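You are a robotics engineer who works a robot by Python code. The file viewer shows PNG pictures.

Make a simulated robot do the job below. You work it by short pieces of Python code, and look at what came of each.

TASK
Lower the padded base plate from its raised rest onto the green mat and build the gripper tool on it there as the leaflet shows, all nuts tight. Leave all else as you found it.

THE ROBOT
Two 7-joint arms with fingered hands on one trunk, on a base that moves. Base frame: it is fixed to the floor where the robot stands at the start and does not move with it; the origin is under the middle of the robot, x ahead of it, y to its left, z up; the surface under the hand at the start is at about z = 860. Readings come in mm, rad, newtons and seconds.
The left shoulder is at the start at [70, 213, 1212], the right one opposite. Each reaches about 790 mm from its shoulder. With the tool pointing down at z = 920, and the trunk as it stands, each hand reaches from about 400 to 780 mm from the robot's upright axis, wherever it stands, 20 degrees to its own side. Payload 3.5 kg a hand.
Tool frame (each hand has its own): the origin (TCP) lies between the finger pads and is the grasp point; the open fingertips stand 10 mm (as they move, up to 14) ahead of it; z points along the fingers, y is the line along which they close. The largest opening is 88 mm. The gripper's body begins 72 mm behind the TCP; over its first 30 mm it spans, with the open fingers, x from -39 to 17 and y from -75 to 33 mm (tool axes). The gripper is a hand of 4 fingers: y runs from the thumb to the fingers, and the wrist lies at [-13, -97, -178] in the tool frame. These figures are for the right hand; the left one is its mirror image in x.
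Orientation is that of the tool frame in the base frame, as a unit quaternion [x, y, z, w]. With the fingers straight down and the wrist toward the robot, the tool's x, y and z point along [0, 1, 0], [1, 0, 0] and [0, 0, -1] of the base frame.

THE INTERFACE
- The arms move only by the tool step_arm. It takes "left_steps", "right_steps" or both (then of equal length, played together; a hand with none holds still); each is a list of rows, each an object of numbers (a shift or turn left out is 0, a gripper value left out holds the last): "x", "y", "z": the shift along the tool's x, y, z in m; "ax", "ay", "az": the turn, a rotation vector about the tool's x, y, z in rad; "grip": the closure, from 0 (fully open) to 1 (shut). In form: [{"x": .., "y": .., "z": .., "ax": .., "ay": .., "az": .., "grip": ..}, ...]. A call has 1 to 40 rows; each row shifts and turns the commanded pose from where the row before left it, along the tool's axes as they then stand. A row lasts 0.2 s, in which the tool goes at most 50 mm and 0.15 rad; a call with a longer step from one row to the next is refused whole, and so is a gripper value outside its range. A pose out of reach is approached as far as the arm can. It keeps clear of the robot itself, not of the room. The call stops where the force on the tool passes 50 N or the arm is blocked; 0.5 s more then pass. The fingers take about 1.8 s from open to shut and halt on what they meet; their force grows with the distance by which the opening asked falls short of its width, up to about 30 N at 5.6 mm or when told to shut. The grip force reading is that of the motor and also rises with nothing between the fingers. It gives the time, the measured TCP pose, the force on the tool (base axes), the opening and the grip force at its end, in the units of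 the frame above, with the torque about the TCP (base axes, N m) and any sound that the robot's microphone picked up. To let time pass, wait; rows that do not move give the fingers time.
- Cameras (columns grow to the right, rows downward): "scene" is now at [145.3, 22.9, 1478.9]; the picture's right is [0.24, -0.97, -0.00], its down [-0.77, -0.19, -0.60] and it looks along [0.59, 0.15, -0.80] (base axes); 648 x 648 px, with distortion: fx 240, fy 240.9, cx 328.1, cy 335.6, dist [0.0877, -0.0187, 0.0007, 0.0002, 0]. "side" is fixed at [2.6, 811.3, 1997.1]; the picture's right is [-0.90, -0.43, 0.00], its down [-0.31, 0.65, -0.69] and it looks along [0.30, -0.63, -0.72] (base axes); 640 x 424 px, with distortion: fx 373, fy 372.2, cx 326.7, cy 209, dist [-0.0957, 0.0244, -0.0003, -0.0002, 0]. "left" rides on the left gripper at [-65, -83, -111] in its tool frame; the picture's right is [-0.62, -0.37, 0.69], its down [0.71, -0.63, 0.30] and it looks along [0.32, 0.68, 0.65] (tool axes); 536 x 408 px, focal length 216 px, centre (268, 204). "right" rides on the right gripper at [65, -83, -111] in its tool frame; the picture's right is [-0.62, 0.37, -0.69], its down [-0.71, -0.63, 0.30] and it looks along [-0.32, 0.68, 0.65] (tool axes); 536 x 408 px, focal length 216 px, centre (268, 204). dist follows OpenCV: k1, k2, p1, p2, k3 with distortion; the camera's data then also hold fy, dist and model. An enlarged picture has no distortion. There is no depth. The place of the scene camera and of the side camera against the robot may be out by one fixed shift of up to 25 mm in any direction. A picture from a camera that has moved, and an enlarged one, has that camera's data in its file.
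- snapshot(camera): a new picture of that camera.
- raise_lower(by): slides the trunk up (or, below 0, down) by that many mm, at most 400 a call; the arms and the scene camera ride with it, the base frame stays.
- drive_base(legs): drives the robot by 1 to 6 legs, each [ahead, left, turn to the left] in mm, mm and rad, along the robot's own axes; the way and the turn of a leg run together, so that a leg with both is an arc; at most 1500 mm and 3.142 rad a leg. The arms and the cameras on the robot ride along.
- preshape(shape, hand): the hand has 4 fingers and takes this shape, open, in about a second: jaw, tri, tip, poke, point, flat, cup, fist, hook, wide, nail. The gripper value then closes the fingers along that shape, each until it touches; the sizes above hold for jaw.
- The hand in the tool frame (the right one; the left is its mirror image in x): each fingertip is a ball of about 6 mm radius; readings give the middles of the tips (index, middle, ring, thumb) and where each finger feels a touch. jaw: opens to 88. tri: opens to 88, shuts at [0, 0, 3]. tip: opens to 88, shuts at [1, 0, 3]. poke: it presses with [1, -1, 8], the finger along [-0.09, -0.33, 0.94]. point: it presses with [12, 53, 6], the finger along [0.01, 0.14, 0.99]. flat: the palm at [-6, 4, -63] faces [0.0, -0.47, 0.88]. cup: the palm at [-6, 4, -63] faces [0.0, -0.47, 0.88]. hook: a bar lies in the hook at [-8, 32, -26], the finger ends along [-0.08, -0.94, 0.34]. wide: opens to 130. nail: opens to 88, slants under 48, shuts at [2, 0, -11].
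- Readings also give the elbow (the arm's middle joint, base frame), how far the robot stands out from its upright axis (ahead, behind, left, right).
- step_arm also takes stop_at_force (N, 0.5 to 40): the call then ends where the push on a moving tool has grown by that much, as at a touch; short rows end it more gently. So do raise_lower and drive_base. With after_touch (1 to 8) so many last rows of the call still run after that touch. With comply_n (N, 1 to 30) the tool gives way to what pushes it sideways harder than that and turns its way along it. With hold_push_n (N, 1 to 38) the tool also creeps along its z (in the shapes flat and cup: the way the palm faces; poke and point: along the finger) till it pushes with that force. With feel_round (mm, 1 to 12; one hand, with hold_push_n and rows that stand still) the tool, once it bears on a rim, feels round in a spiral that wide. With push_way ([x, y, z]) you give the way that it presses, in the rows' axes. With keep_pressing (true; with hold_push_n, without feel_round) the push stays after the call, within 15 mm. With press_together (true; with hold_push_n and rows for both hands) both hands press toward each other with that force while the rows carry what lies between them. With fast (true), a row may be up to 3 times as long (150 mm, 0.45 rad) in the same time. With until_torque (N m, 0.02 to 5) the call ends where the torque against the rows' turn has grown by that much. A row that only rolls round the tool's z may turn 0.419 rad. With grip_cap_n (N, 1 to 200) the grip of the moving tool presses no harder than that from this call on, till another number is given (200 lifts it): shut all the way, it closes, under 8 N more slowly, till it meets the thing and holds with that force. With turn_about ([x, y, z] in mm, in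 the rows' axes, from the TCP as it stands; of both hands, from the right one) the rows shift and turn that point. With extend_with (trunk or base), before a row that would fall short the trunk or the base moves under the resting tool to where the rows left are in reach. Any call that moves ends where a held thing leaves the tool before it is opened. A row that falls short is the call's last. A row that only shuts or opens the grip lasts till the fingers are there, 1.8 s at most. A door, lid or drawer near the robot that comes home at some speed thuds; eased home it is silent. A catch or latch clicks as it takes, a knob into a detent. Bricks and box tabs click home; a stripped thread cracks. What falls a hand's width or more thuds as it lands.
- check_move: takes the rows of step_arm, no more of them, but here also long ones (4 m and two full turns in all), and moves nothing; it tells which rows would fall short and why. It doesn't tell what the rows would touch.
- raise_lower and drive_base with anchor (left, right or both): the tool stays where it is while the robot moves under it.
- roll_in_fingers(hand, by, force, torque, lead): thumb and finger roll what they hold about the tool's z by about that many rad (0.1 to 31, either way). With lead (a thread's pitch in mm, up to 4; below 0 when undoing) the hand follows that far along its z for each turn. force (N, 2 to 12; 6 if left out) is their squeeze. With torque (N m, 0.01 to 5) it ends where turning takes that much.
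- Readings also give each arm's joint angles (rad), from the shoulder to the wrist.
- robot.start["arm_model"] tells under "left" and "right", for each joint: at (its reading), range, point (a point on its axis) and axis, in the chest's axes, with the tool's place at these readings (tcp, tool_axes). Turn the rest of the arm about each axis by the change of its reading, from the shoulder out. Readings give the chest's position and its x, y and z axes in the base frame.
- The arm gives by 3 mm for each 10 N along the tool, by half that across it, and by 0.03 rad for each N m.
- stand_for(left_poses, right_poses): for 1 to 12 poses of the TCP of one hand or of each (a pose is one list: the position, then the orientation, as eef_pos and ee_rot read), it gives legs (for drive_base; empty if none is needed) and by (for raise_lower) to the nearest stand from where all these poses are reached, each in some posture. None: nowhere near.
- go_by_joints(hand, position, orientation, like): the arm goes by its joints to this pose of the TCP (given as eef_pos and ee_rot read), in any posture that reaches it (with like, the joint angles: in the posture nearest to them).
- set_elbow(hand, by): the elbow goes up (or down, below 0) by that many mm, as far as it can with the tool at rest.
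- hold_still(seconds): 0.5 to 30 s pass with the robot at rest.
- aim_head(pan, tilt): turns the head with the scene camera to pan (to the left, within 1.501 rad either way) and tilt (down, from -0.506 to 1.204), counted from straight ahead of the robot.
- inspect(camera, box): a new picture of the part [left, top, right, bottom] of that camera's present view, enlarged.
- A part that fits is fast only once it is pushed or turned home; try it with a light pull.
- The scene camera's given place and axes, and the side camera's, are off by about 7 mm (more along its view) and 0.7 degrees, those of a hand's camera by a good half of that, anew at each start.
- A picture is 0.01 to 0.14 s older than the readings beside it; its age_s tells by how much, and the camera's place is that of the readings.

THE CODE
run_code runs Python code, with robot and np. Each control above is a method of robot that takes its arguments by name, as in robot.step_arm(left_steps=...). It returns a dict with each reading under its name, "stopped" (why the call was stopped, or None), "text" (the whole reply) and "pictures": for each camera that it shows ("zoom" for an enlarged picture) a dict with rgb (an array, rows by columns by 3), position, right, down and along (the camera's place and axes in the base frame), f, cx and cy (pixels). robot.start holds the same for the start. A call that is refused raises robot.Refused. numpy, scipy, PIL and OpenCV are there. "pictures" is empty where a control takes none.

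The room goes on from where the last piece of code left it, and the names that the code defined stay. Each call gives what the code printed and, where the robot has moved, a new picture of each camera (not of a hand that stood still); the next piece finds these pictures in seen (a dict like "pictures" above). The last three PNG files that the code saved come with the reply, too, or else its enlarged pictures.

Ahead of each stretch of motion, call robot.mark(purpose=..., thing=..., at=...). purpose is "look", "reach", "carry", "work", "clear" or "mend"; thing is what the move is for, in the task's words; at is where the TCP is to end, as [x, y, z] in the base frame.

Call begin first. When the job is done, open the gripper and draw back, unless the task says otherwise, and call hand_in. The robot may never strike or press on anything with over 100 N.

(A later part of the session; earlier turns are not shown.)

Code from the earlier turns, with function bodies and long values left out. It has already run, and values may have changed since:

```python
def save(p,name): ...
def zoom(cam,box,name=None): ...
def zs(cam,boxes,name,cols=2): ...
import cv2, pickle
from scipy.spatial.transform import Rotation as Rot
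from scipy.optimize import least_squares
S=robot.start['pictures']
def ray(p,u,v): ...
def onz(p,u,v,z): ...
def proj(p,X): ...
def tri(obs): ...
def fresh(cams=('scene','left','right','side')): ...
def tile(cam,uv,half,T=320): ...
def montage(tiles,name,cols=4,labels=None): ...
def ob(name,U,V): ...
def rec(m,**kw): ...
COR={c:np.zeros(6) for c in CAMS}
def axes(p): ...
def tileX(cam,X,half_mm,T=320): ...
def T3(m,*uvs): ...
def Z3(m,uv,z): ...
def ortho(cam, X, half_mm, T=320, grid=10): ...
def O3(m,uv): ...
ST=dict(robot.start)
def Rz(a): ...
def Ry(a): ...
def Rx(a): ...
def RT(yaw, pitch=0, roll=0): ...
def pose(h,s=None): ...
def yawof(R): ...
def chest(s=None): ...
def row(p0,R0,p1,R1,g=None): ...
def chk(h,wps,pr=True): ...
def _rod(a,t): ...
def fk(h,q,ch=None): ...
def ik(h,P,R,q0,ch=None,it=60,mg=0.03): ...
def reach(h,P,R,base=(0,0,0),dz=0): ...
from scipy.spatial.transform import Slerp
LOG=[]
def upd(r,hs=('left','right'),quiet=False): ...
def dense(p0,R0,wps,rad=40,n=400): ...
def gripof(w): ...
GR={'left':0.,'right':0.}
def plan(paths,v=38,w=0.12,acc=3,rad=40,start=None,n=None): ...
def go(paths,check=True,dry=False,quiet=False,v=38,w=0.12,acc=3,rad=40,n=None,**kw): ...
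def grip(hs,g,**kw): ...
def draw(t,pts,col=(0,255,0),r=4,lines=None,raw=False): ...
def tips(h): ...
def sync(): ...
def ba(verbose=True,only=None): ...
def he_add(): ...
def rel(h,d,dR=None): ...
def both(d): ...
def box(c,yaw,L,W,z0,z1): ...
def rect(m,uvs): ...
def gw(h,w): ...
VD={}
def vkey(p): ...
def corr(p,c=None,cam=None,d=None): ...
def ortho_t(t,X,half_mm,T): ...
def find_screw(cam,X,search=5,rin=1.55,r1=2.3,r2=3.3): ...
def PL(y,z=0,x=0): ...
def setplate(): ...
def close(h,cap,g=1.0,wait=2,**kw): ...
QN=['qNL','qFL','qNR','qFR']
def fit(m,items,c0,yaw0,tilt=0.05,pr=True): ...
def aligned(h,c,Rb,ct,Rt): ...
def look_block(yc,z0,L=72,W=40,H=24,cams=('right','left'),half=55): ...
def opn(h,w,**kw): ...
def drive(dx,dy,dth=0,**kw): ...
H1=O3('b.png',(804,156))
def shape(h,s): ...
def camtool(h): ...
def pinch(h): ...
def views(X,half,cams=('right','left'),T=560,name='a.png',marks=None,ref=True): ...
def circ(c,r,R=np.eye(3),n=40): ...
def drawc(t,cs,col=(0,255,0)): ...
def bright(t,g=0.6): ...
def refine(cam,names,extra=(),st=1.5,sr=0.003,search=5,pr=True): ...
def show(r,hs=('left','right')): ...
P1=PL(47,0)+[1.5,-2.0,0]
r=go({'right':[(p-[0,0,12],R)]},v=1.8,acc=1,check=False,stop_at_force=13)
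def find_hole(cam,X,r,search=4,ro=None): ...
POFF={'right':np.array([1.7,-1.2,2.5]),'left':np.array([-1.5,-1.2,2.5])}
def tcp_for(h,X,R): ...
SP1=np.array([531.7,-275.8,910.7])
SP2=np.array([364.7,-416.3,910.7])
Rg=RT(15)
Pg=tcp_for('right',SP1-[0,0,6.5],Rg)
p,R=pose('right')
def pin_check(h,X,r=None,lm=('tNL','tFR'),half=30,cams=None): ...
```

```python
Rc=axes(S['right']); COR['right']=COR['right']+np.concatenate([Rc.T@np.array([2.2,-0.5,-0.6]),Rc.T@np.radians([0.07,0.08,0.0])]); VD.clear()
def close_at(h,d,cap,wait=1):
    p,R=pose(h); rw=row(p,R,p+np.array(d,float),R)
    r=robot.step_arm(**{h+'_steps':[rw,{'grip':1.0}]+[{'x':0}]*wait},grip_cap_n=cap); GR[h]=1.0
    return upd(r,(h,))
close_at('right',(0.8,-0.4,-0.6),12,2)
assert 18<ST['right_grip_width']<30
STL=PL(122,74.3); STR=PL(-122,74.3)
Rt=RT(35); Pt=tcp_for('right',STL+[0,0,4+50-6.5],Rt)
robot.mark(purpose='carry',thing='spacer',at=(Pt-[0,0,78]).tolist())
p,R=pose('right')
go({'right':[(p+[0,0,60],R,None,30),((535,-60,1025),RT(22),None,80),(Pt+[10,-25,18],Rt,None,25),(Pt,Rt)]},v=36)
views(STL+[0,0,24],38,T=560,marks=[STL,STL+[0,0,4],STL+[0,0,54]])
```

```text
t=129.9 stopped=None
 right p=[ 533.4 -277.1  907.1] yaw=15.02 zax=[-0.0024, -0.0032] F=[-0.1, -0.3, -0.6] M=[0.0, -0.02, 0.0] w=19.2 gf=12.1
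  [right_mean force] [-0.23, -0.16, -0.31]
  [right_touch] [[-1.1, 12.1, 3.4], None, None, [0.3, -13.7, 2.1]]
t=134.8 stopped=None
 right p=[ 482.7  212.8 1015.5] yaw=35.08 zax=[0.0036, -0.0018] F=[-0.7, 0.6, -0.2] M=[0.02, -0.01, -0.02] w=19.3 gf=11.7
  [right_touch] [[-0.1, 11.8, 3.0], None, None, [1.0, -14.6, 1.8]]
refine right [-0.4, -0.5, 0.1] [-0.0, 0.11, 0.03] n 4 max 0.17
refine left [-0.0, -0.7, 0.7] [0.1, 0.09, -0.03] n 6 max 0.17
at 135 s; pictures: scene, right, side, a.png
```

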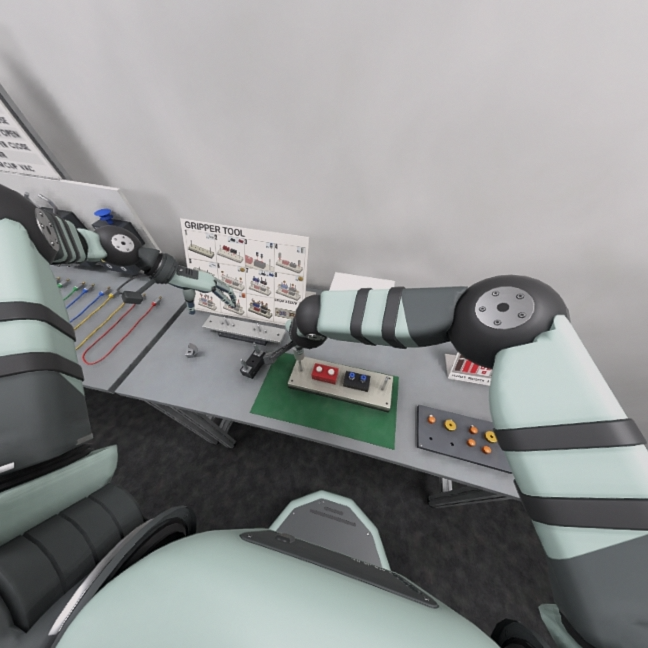

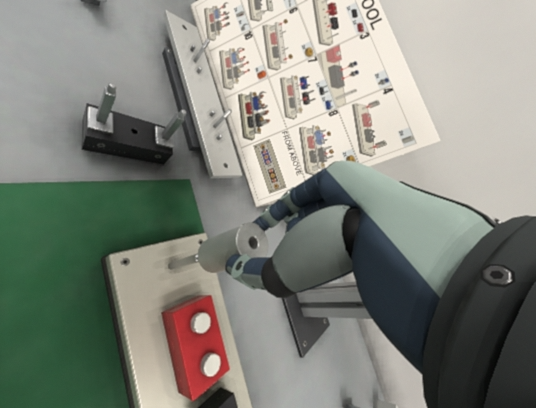

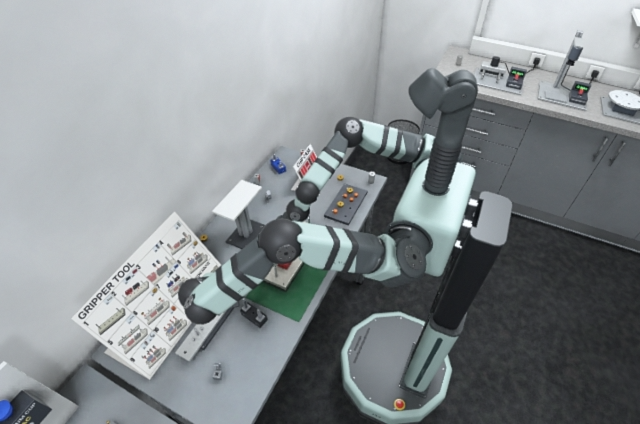

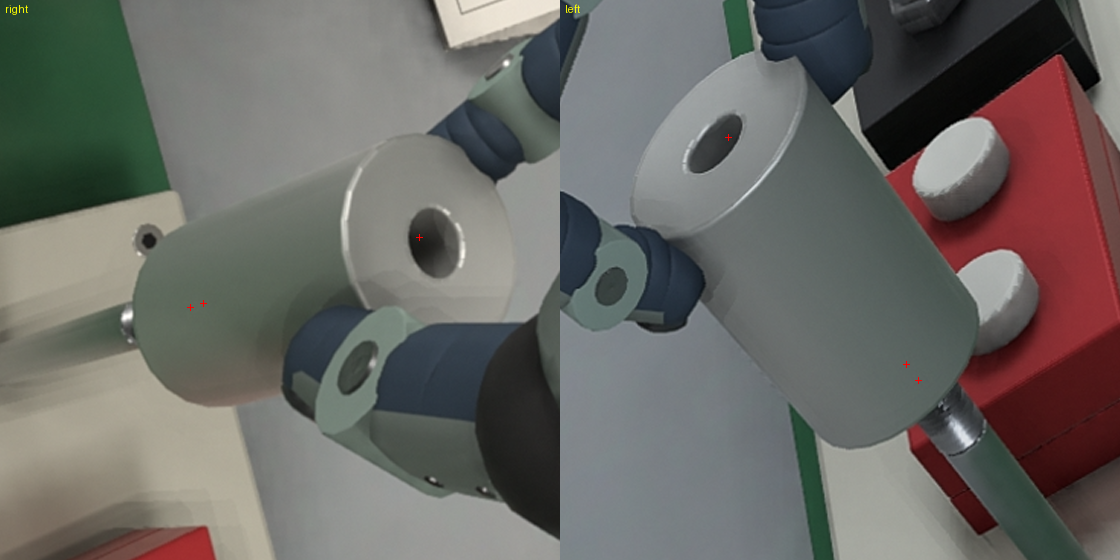

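```python
from scipy.ndimage import map_coordinates, gaussian_filter
def cyl_model(tops=(),cyls=(),rings=()):
    # tops: (z,r) full circles; cyls: (z0,z1,r) side lines; rings: (z,r) front halves
    def f(c,R,q):
        cam=R.T@(q['position']-c); a0=np.arctan2(cam[1],cam[0]); D=np.hypot(cam[0],cam[1]); P=[];Tn=[]
        def arc(z,r,aa):
            for a in aa: P.append([r*np.cos(a),r*np.sin(a),z]);Tn.append([-np.sin(a),np.cos(a),0])
        for z,r in tops: arc(z,r,np.linspace(0,2*np.pi,36,endpoint=False))
        for z,r in rings: arc(z,r,a0+np.linspace(-1,1,24)*np.arccos(r/D)*0.95)
        for z0,z1,r in cyls:
            for s in (-1,1):
                a=a0+s*np.arccos(r/D)
                for z in np.linspace(z0,z1,max(4,int(abs(z1-z0)/2.5))): P.append([r*np.cos(a),r*np.sin(a),z]);Tn.append([0,0,1])
        return np.array(P),np.array(Tn,float)
    return f
def edge_model(edges,step=2.5):
    # edges: (A,B,[normals of the two faces]); seen if one face looks at the camera
    def f(c,R,q):
        cam=R.T@(q['position']-c); P=[];Tn=[]
        for A,B,ns in edges:
            A=np.array(A,float);B=np.array(B,float)
            if ns and not any(np.dot(n,cam-A)/np.linalg.norm(cam-A)>0.08 for n in ns): continue
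            L=np.linalg.norm(B-A)
            for t in np.linspace(0.1,0.9,max(4,int(L/step))): P.append(A+t*(B-A));Tn.append((B-A)/L)
        return np.array(P),np.array(Tn)
    return f
def box_edges(x0,x1,y0,y1,z0,z1,bottom=True):
    E=[]; X=[(x0,(-1,0,0)),(x1,(1,0,0))];Y=[(y0,(0,-1,0)),(y1,(0,1,0))];Z=[(z0,(0,0,-1)),(z1,(0,0,1))][0 if bottom else 1:]
    for x,nx in X:
        for y,ny in Y: E.append(((x,y,z0),(x,y,z1),[nx,ny]))
        for z,nz in Z: E.append(((x,y0,z),(x,y1,z),[nx,nz]))
    for y,ny in Y:
        for z,nz in Z: E.append(((x0,y,z),(x1,y,z),[ny,nz]))
    return E
def track(ts,model,c,R,searches=(1.6,1.0,0.6,0.4),tilt=0.08,yaws=0.001,zs=3.0,name='b.png',pr=True,gam=0.7):
    c=np.array(c,float); c0=c.copy(); R0=R.copy(); ts=[t for t in ts if 'f' in t]
    ims=[gaussian_filter(255*(t['rgb']/255.)**gam,(1,1,0)) for t in ts]; qs=[corr(t) for t in ts]; x=np.zeros(6)
    def PO(x): return c0+x[:3],Rot.from_rotvec(x[3:]).as_matrix()@R0
    for sr in searches:
        c,R=PO(x); D=[]
        for q,im in zip(qs,ims):
            P,Tn=model(c,R,q); W=c+P@R.T; uv=proj(q,W); tg=proj(q,W+0.1*Tn@R.T)-uv; tg/=np.linalg.norm(tg,axis=1)[:,None]; nr=np.stack([-tg[:,1],tg[:,0]],1)
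            ppm=q['f']/((c-q['position'])@q['along']); s=np.arange(-sr*ppm-1,sr*ppm+1.01,0.25)
            pts=uv[:,None]+s[None,:,None]*nr[:,None]-0.5
            col=np.stack([map_coordinates(im[...,k],[pts[...,1],pts[...,0]],order=1,mode='nearest') for k in range(3)],-1)
            g=np.linalg.norm(col[:,4:]-col[:,:-4],axis=2); ss=s[2:-2]
            j=(g*np.exp(-0.3*(ss/(sr*ppm))**2)).argmax(1); gm=g[np.arange(len(j)),j]
            H_,W_=im.shape[:2]
            ok=(gm>2.5)&(j>0)&(j<len(ss)-1)&(uv.min(1)>3)&(uv.max(1)<W_-3)
            D.append((q,P[ok],(uv+ss[j][:,None]*nr)[ok],nr[ok],ppm))
        def res(x):
            c,R=PO(x); r=[((proj(q,c+P@R.T)-m)*nr).sum(1)/ppm/0.2 for q,P,m,nr,ppm in D if len(P)]
            return np.concatenate(r+[x[:3]/[5,5,zs],x[3:]/[tilt,tilt,yaws]])
        x=least_squares(res,x,x_scale=[1,1,1,.03,.03,.03],loss='cauchy',f_scale=1.0).x
    c,R=PO(x); e=np.abs(res(x)[:-6])*0.2
    if pr: print('track c',c.round(2).tolist(),'axis',R[:2,2].round(4).tolist(),'yaw %.2f'%np.degrees(np.arctan2(R[1,0],R[0,0])),'inl',int((e<0.3).sum()),'/',len(e),'med %.2f'%np.median(e))
    out=[]
    for t,q in zip(ts,qs):
        P,_=model(c,R,q); im=np.ascontiguousarray(bright(t,0.75)['rgb'])
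        for u,v in proj(q,c+P@R.T)-0.5: cv2.circle(im,(int(u*16),int(v*16)),16,(255,0,0),-1,cv2.LINE_AA,4)
        t2=dict(t);t2['rgb']=im;out.append(t2)
    montage(out,name,cols=len(out))
    return c,R
SPM=cyl_model(tops=[(0,13.9),(0,4.5)],cyls=[(-48,-3,14)],rings=[(-49.7,13.9)])
top=T3('a.png',(437,243),(713,143)); print(top)
ts=[tileX(c,STL+[0,0,28],38,520) for c in ('right','left','scene')]
c,Rb=track(ts[:2],SPM,top[0],np.eye(3)); print('bottom',c-50*Rb[:,2],STL)
```

```text
(array([ 482.6,  213. , 1018.4]), [0.0, 0.0])
track c [482.52, 213.05, 1017.9] axis [0.0043, 0.0107] yaw -0.00 inl 215 / 239 med 0.12
bottom [482.3 212.5 967.9] [480.2 214.3 964.3]
at 135 s; pictures: b.png
```

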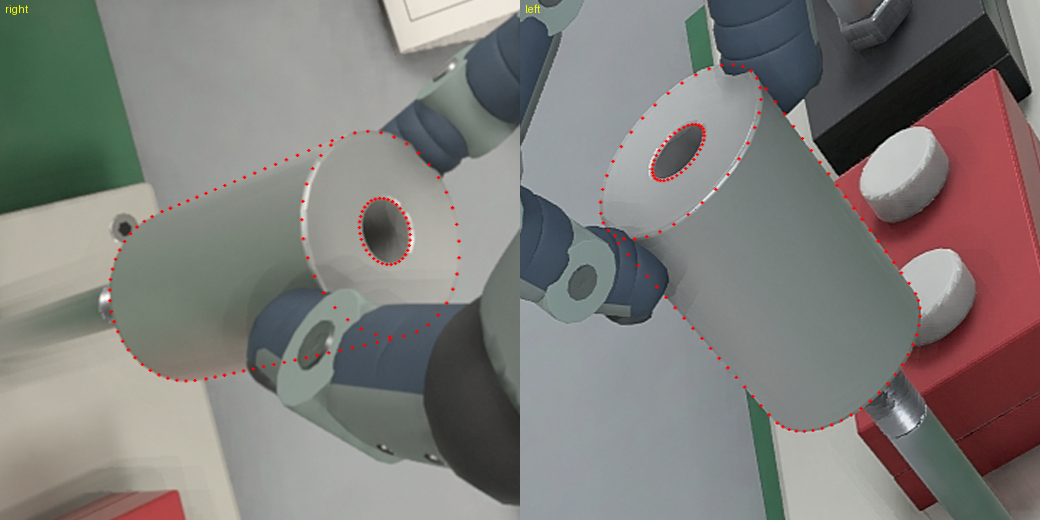

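```python
def level(Rb):
    z=Rb[:,2]; v=np.cross(z,[0,0,1.]); return Rot.from_rotvec(v).as_matrix()@Rb
def stud_check(X,z0,z1,r,cams=('right','left')):
    ts=[tileX(c,X+[0,0,(z0+z1)/2],max(12,(z1-z0)*0.7),400) for c in cams]
    return track(ts,cyl_model(cyls=[(z0,z1,r)]),X,np.eye(3),tilt=0.001,zs=0.01,searches=(1.0,0.6,0.4),name='c.png')[0]
def insert(h,p1,R1,entry,depth,force,v0=1.8,v1=5.0,end=3,g=None,**kw):
    # shift to p1, then straight down: slow over the entry and the last millimetres
    p,R=pose(h); rows=[]; n=max(2,int(np.ceil(max(np.linalg.norm(p1-p)/2.0,Rot.from_matrix(R.T@R1).magnitude()/0.025))))
    sl=Slerp([0,1],Rot.from_matrix([R,R1])); pp,RR=p,R
    for k in range(1,n+1):
        q,Q_=p+(p1-p)*k/n,sl(k/n).as_matrix(); rows.append(row(pp,RR,q,Q_)); pp,RR=q,Q_
    d=0
    while d<depth-1e-6:
        s=v0 if (d<entry or d>depth-end-2.5) else min(v1,max(v0,depth-end-2-d))
        s=min(s,depth-d); d+=s; q=p1-[0,0,d]; rows.append(row(pp,RR,q,RR)); pp=q
    r=robot.step_arm(**{h+'_steps':rows},stop_at_force=force,**kw); upd(r,(h,)); print('went down',round(p1[2]-pose(h)[0][2],1),'of',round(depth,1)); return r
s_=stud_check(STL,-66,-22,3.95)
assert np.linalg.norm(s_[:2]-STL[:2])<0.8
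bot=c-50*Rb[:,2]
p1,R1=aligned('right',bot,Rb,np.array([s_[0],s_[1],STL[2]+2]),level(Rb))
r=insert('right',p1,R1,8,76.3+2.3,9)
views(PL(122,35),42,T=420)
```

```text
track c [480.14, 214.17, 964.3] axis [-0.0, 0.0] yaw 0.00 inl 62 / 67 med 0.12
t=139.8 stopped=None
 right p=[480.9 213.7 937.4] yaw=34.97 zax=[0.0074, 0.0142] F=[0.2, 0.6, 3.6] M=[0.0, 0.0, -0.04] w=19.3 gf=12.3
  [right_touch] [[0.4, 12.2, 2.8], None, None, [-0.2, -13.1, 1.4]]
went down 76.5 of 78.6
refine right [-0.3, -0.5, 0.7] [-0.02, 0.14, 0.08] n 3 max 0.17
refine left [0.1, -0.8, 0.9] [0.11, 0.1, -0.04] n 6 max 0.13
at 140 s; pictures: scene, right, side, c.png, a.png
```

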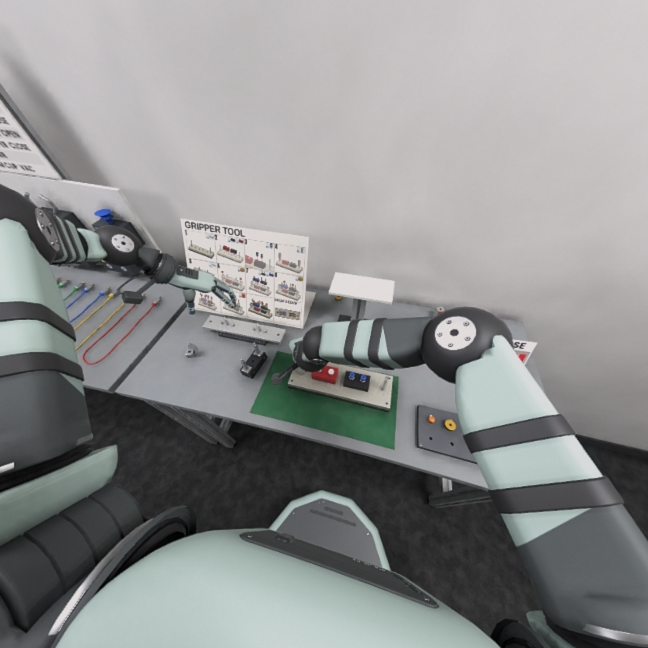

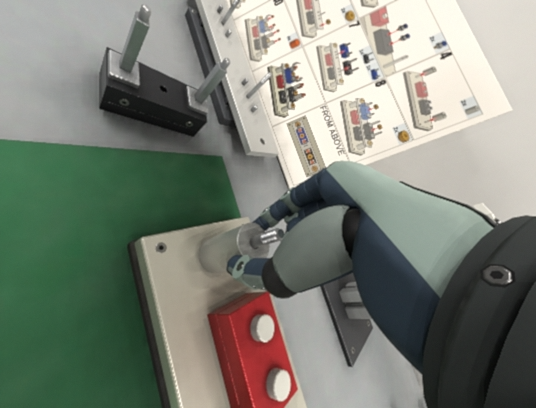

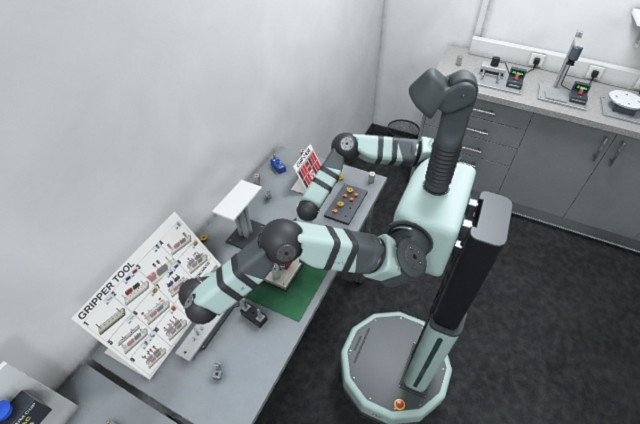

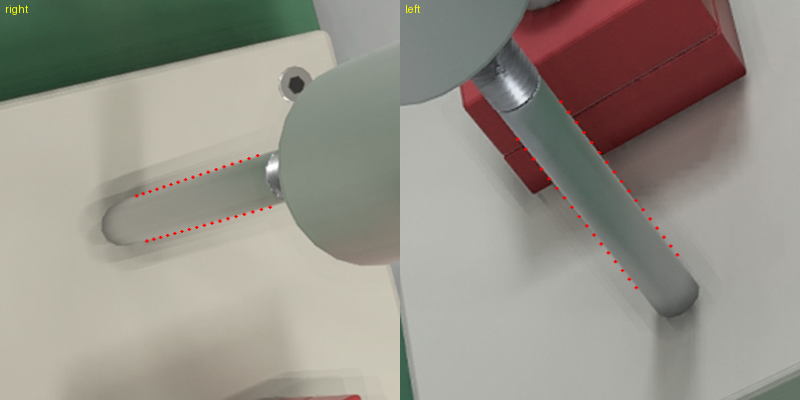

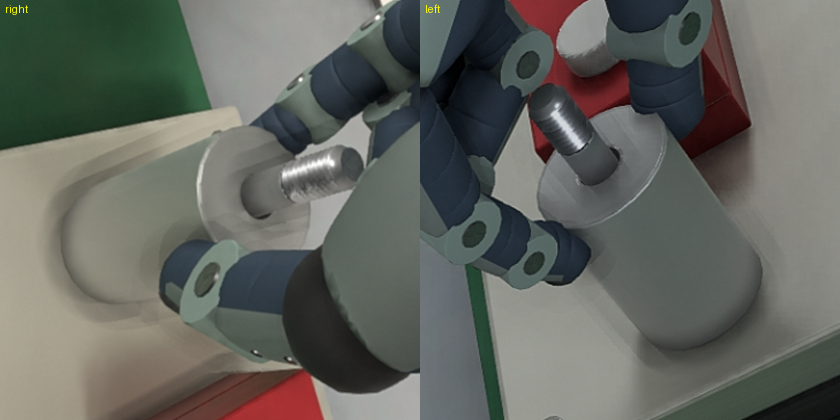

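```python
robot.mark(purpose='clear',thing='spacer',at=[481,214,990])
opn('right',48)
Rg=RT(0); Pg=tcp_for('right',SP2-[0,0,6.5],Rg)
robot.mark(purpose='reach',thing='spacer',at=Pg.tolist())
p,R=pose('right')
go({'right':[(p+[0,0,65],R,gw('right',50),28),((450,-250,990),RT(5),None,100),(Pg+[6,10,55],Rg,None,30),(Pg,Rg)]},v=42)
d=pin_check('right',SP2,4.4)
```

```text
t=147.7 stopped=None
 right p=[ 364.  -416.2  905.4] yaw=-0.08 zax=[-0.0028, -0.0057] F=[0.7, -0.7, 0.1] M=[0.0, 0.02, -0.01] w=49.3 gf=0.2
refine right [-0.1, -1.3, -0.3] [-0.04, 0.01, -0.05] n 1 max 0.01
hole [ 361.3 -412.9  910.7] 0.52
pinch [ 363.6 -414.9  901. ] target [ 364.7 -416.3  910.7] d [ 1.1 -1.4  9.7]
at 148 s; pictures: scene, right, side, a.png
```

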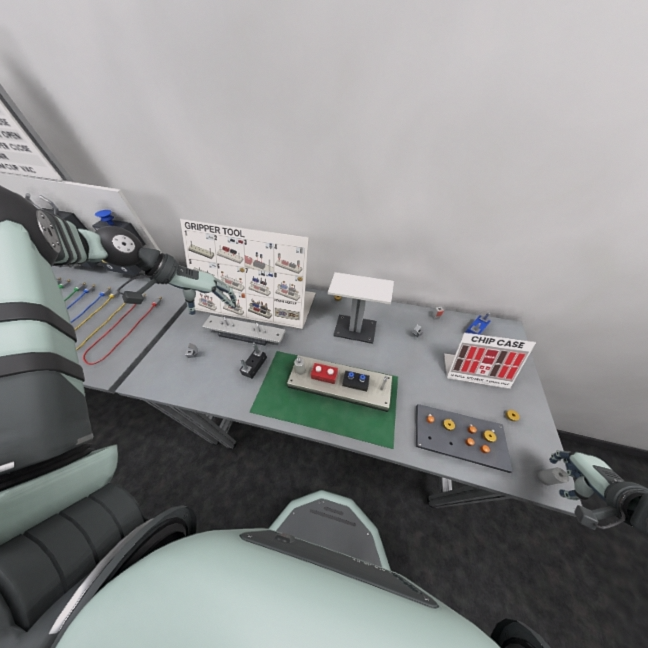

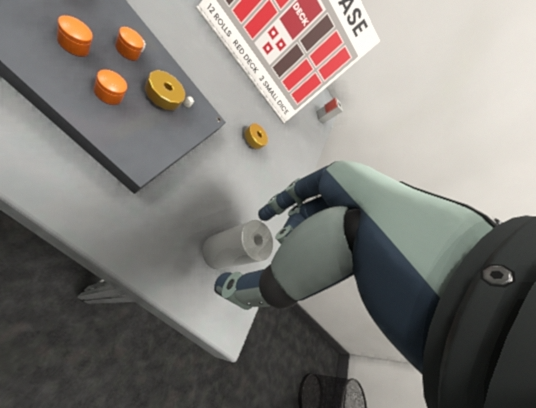

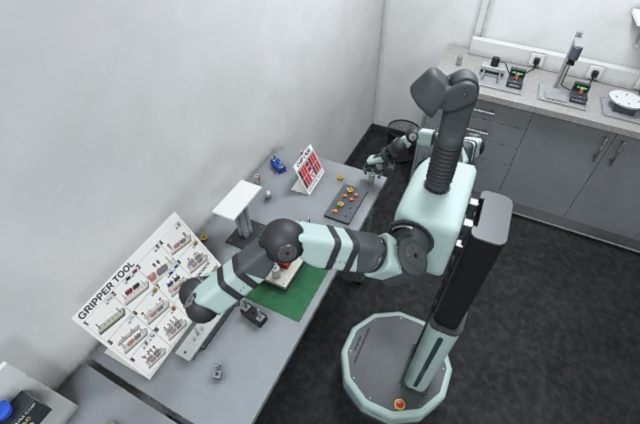

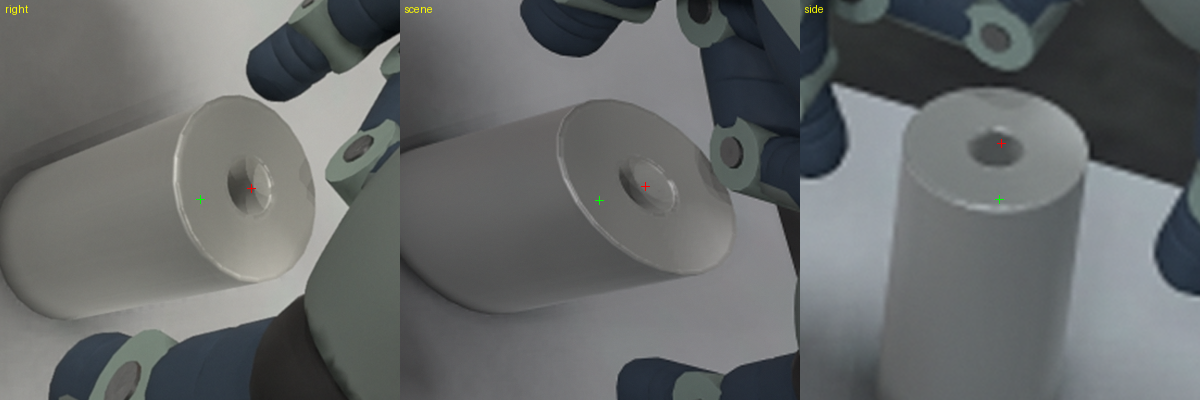

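```python
close_at('right',(1.2,-1.4,3.2),12,2)
assert 17<ST['right_grip_width']<30
Rt=RT(8); Pt=tcp_for('right',STR+[0,0,4+50-6.5],Rt)
robot.mark(purpose='carry',thing='spacer',at=(Pt-[0,0,78]).tolist())
p,R=pose('right')
go({'right':[(p+[8,6,55],R,None,30),((460,-260,1015),RT(5),None,90),(Pt+[0,-25,16],Rt,None,25),(Pt,Rt)]},v=38)
def held(h,model,below,half,cams=('right','left'),**kw):
    # below: model origin relative to the pinch
    sync(); he_add()
    for c_ in cams:
        if c_!='side': refine(c_,QN+['fNL','fNR','fFR','fFL','tNL'])
    X=pinch(h)+[0,0,below]
    ts=[tileX(c_,X-[0,0,kw.pop('dz',0) if 0 else DZ[0]],half,520) for c_ in cams]
    return track(ts,model,X,np.eye(3),searches=(2.5,1.6,1.0,0.6,0.4),**kw)
DZ=[24]
c,Rb=held('right',SPM,6.5,38); print('bottom',c-50*Rb[:,2],STR)
s_=stud_check(STR,-66,-22,3.95)
```

```text
t=150.1 stopped=None
 right p=[ 365.3 -418.1  907.3] yaw=-0.08 zax=[-0.0028, -0.0028] F=[-0.1, 0.2, -0.8] M=[0.0, 0.0, 0.0] w=20.0 gf=12.0
  [right_mean force] [0.07, 0.16, -0.28]
  [right_touch] [[0.2, 10.5, 3.1], None, None, [0.0, -14.7, 1.8]]
t=154.5 stopped=None
 right p=[ 478.5  -32.1 1015.4] yaw=7.87 zax=[-0.0015, 0.0013] F=[0.7, -0.4, -2.1] M=[-0.01, -0.01, 0.01] w=20.0 gf=11.4
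  [right_touch] [[0.1, 11.3, 3.2], None, None, [0.4, -14.8, 1.8]]
refine right [-0.3, -0.0, 1.2] [-0.02, 0.04, 0.01] n 6 max 0.11
refine left [-0.0, -0.6, 1.3] [0.1, 0.05, -0.03] n 7 max 0.26
track c [476.49, -31.31, 1017.72] axis [-0.0106, -0.0027] yaw -0.00 inl 105 / 113 med 0.10
bottom [477.  -31.2 967.7] [477.4 -29.7 964.3]
track c [477.31, -29.9, 964.3] axis [-0.0002, 0.0] yaw 0.00 inl 65 / 65 med 0.13
at 155 s; pictures: scene, right, side, b.png, c.png
```

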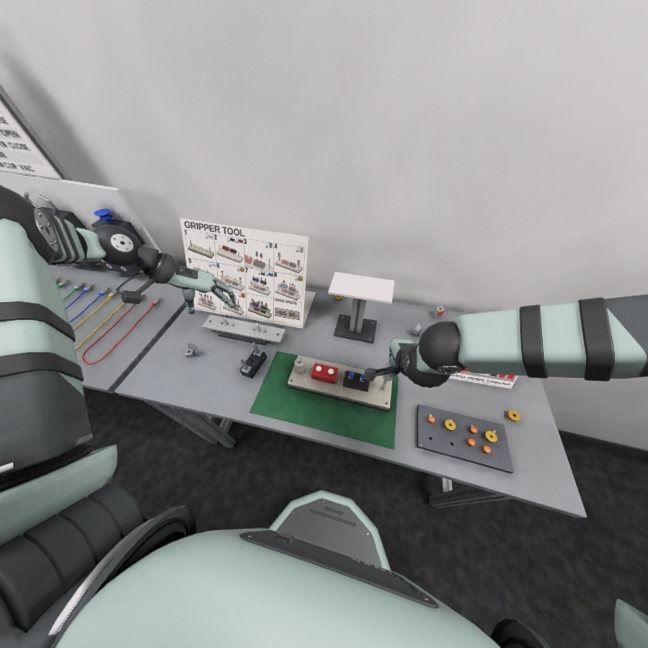

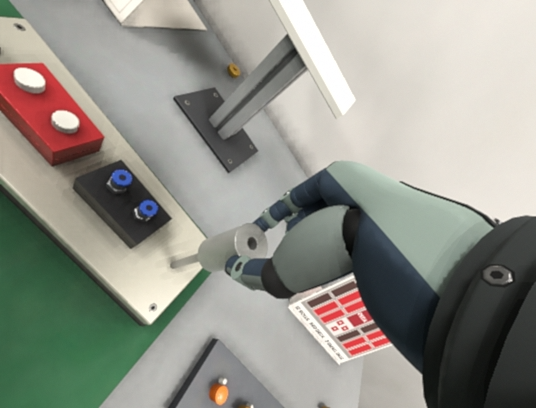

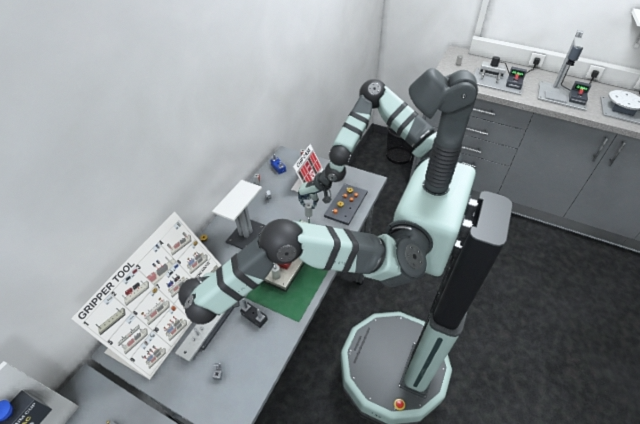

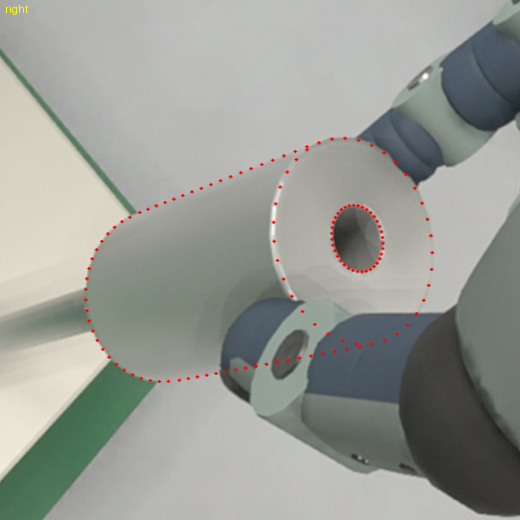

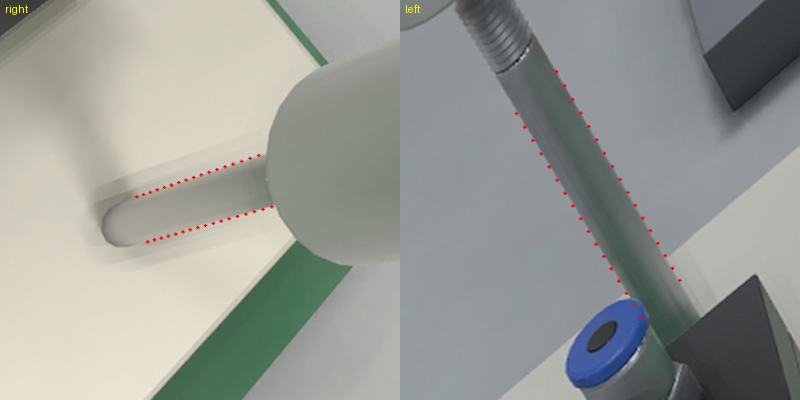

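```python
refine('scene',QN+['fNL','fFL','tNL','fNR'])
ts=[tileX(c_,c-[0,0,26],40,520) for c_ in ('right','scene')]
c,Rb=track(ts,SPM,c,Rb); print('bottom',c-50*Rb[:,2],STR)
```

```text
refine scene [-0.3, 0.4, -0.2] [-0.01, -0.02, 0.0] n 6 max 0.16
track c [475.72, -30.86, 1018.62] axis [-0.02, 0.0004] yaw 0.00 inl 169 / 187 med 0.12
bottom [476.7 -30.9 968.6] [477.4 -29.7 964.3]
at 155 s; pictures: b.png
```

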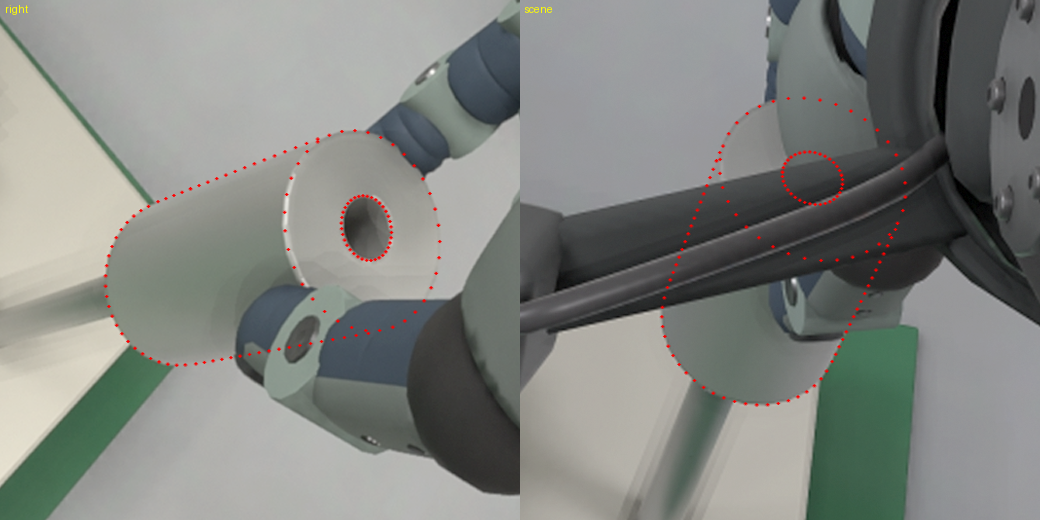

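```python
bot=np.array([476.8,-31.0,968.4]); Rb2=Rot.from_rotvec([0,-0.015,0]).as_matrix()
p1,R1=aligned('right',bot,Rb2,np.array([477.35,-29.8,STR[2]+2]),level(Rb2))
r=insert('right',p1,R1,8,76.3+2.3,9)
sync(); refine('scene',QN+['fNL','fFL','tNL','fNR']); refine('left',QN+['fNL','fNR','fFL'])
ts=[tileX(c_,PL(-122,35),42,420) for c_ in ('right',)]+[ortho('scene',(591,451.4,892.4),150,420),ortho('scene',(497.9,-374.6,874.3),25,420)]
ts+=[tileX(c_,(591,335,888),40,420) for c_ in ('scene','left')]+[tileX('left',(591,451,888),60,420)]
montage(ts,'a.png',cols=3)
```

```text
t=159.5 stopped=None
 right p=[479.5 -30.8 937.6] yaw=7.70 zax=[-0.0098, -0.0021] F=[-1.8, -1.7, 3.2] M=[0.03, 0.03, -0.01] w=18.2 gf=12.5
  [right_touch] [[1.3, 10.7, 4.4], None, None, [0.1, -15.4, 2.4]]
went down 75.7 of 78.6
refine scene [-0.3, 0.2, -0.4] [-0.01, -0.02, -0.0] n 6 max 0.18
refine left [-0.1, -0.6, 1.3] [0.1, 0.04, -0.02] n 7 max 0.24
at 160 s; pictures: scene, right, side, a.png
```

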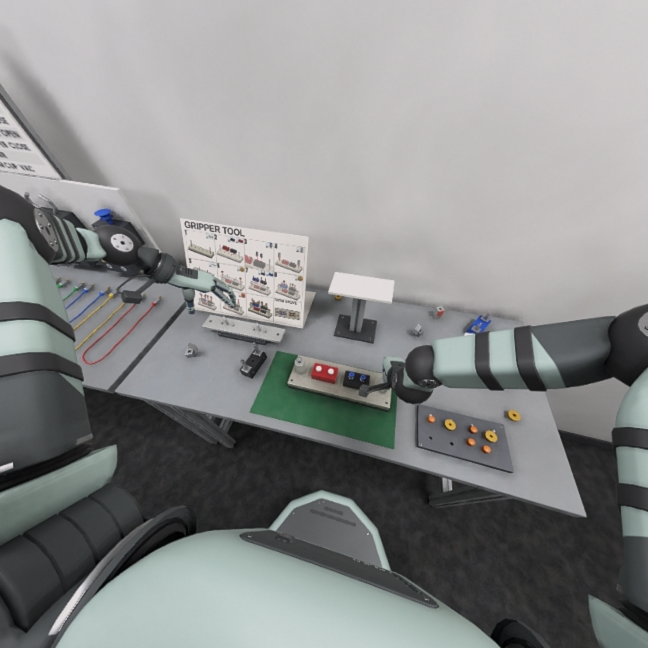

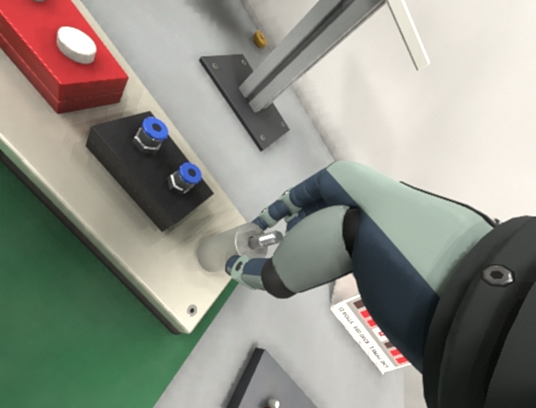

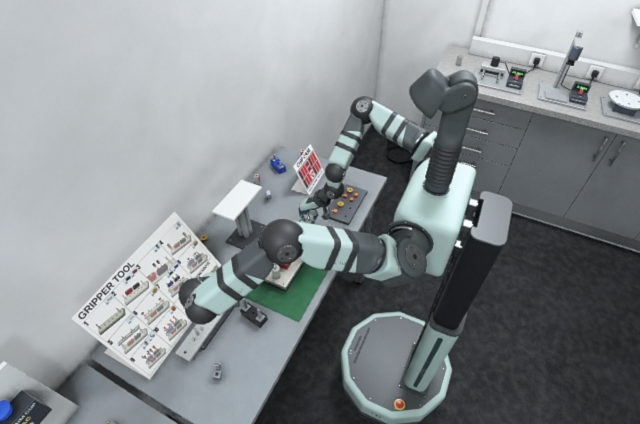

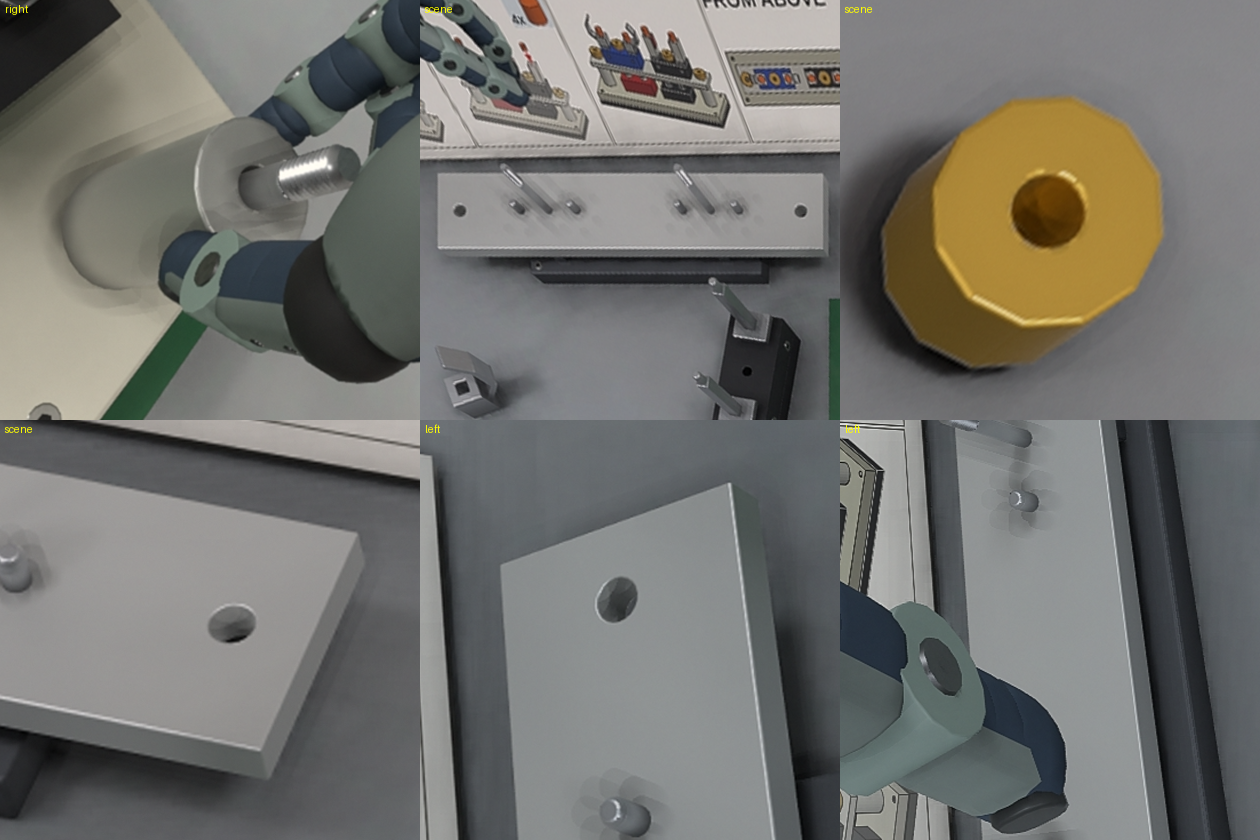

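```python
m='a.png'
print(T3(m,(261,749),(731,484)),T3(m,(269,779),(757,502)),T3(m,(232,623),(616,599)),O3(m,(460,211)),O3(m,(800.5,211.5)))
NR_=O3(m,(1048,210)); print(NR_)
BC=np.array([590.3,451.2,892.4])
robot.mark(purpose='clear',thing='spacer',at=[479,-31,990])
opn('right',48)
Rg=RT(10); Pg=tcp_for('right',NR_-[0,0,2],Rg)
RgL=RT(0); PgL=BC+[0,-4,1.5]
robot.mark(purpose='reach',thing='top bar',at=PgL.tolist())
p,R=pose('right')
go({'right':[(p+[0,0,55],R,gw('right',48),22),((490,-300,975),Rg,None,70),(Pg+[0,0,40],Rg,None,25),(Pg,Rg)],
    'left':[((575,447,985),RT(-5),gw('left',72),50),(PgL+[0,0,40],RgL,gw('left',70),20),(PgL,RgL)]},v=38)
sync(); he_add()
refine('scene',QN+['fNL','fFL','tNL','fNR']); refine('right',['tFR']); refine('left',['qFL','qNL','fNL'])
print(tips('left')); 
f=find_hole('right',NR_,4.4); print(f['Y'],f['score'],pinch('right'))
ts=[draw(tileX(c_,PgL,50,420),tips('left')) for c_ in ('left','scene','side')]
ts+=[draw(draw(tileX(c_,pinch('right'),30,420),[pinch('right')]),[NR_],(255,0,0)) for c_ in ('right','scene','side')]
montage(ts,'a.png',cols=3)
```

```text
(array([564.4, 314.2, 891.3]), [0.1, 0.1]) (array([564.7, 314.3, 881.3]), [0.0, 0.0]) (array([590.9, 329.8, 892. ]), [0.1, 0.1]) [590.3 572.8 892.4] [589.9 329.6 892.4]
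[ 497.9 -374.4  874.3]
t=166.2 stopped=None
 right p=[ 500.5 -376.   871.2] yaw=10.14 zax=[-0.0046, 0.0039] F=[-0.7, 0.6, 0.8] M=[0.03, 0.0, 0.02] w=47.9 gf=0.1
 left p=[590.2 447.9 893.3] yaw=-0.40 zax=[-0.0028, 0.0] F=[0.6, -0.5, 0.4] M=[0.0, 0.03, 0.04] w=70.2 gf=0.0
refine scene [-0.3, 0.3, -0.2] [-0.02, -0.01, 0.0] n 6 max 0.16
refine right [0.1, -0.8, 0.1] [-0.02, -0.0, -0.01] n 1 max 0.01
no marks left
[[631.1 442.  890.2]
 [631.3 456.4 889.3]
 [632.1 470.2 892.7]
 [547.8 448.7 890. ]]
[ 497.  -373.8  874.3] 0.727143406867981 [ 500.2 -374.4  866.9]
at 166 s; pictures: scene, right, left, side, a.png
```

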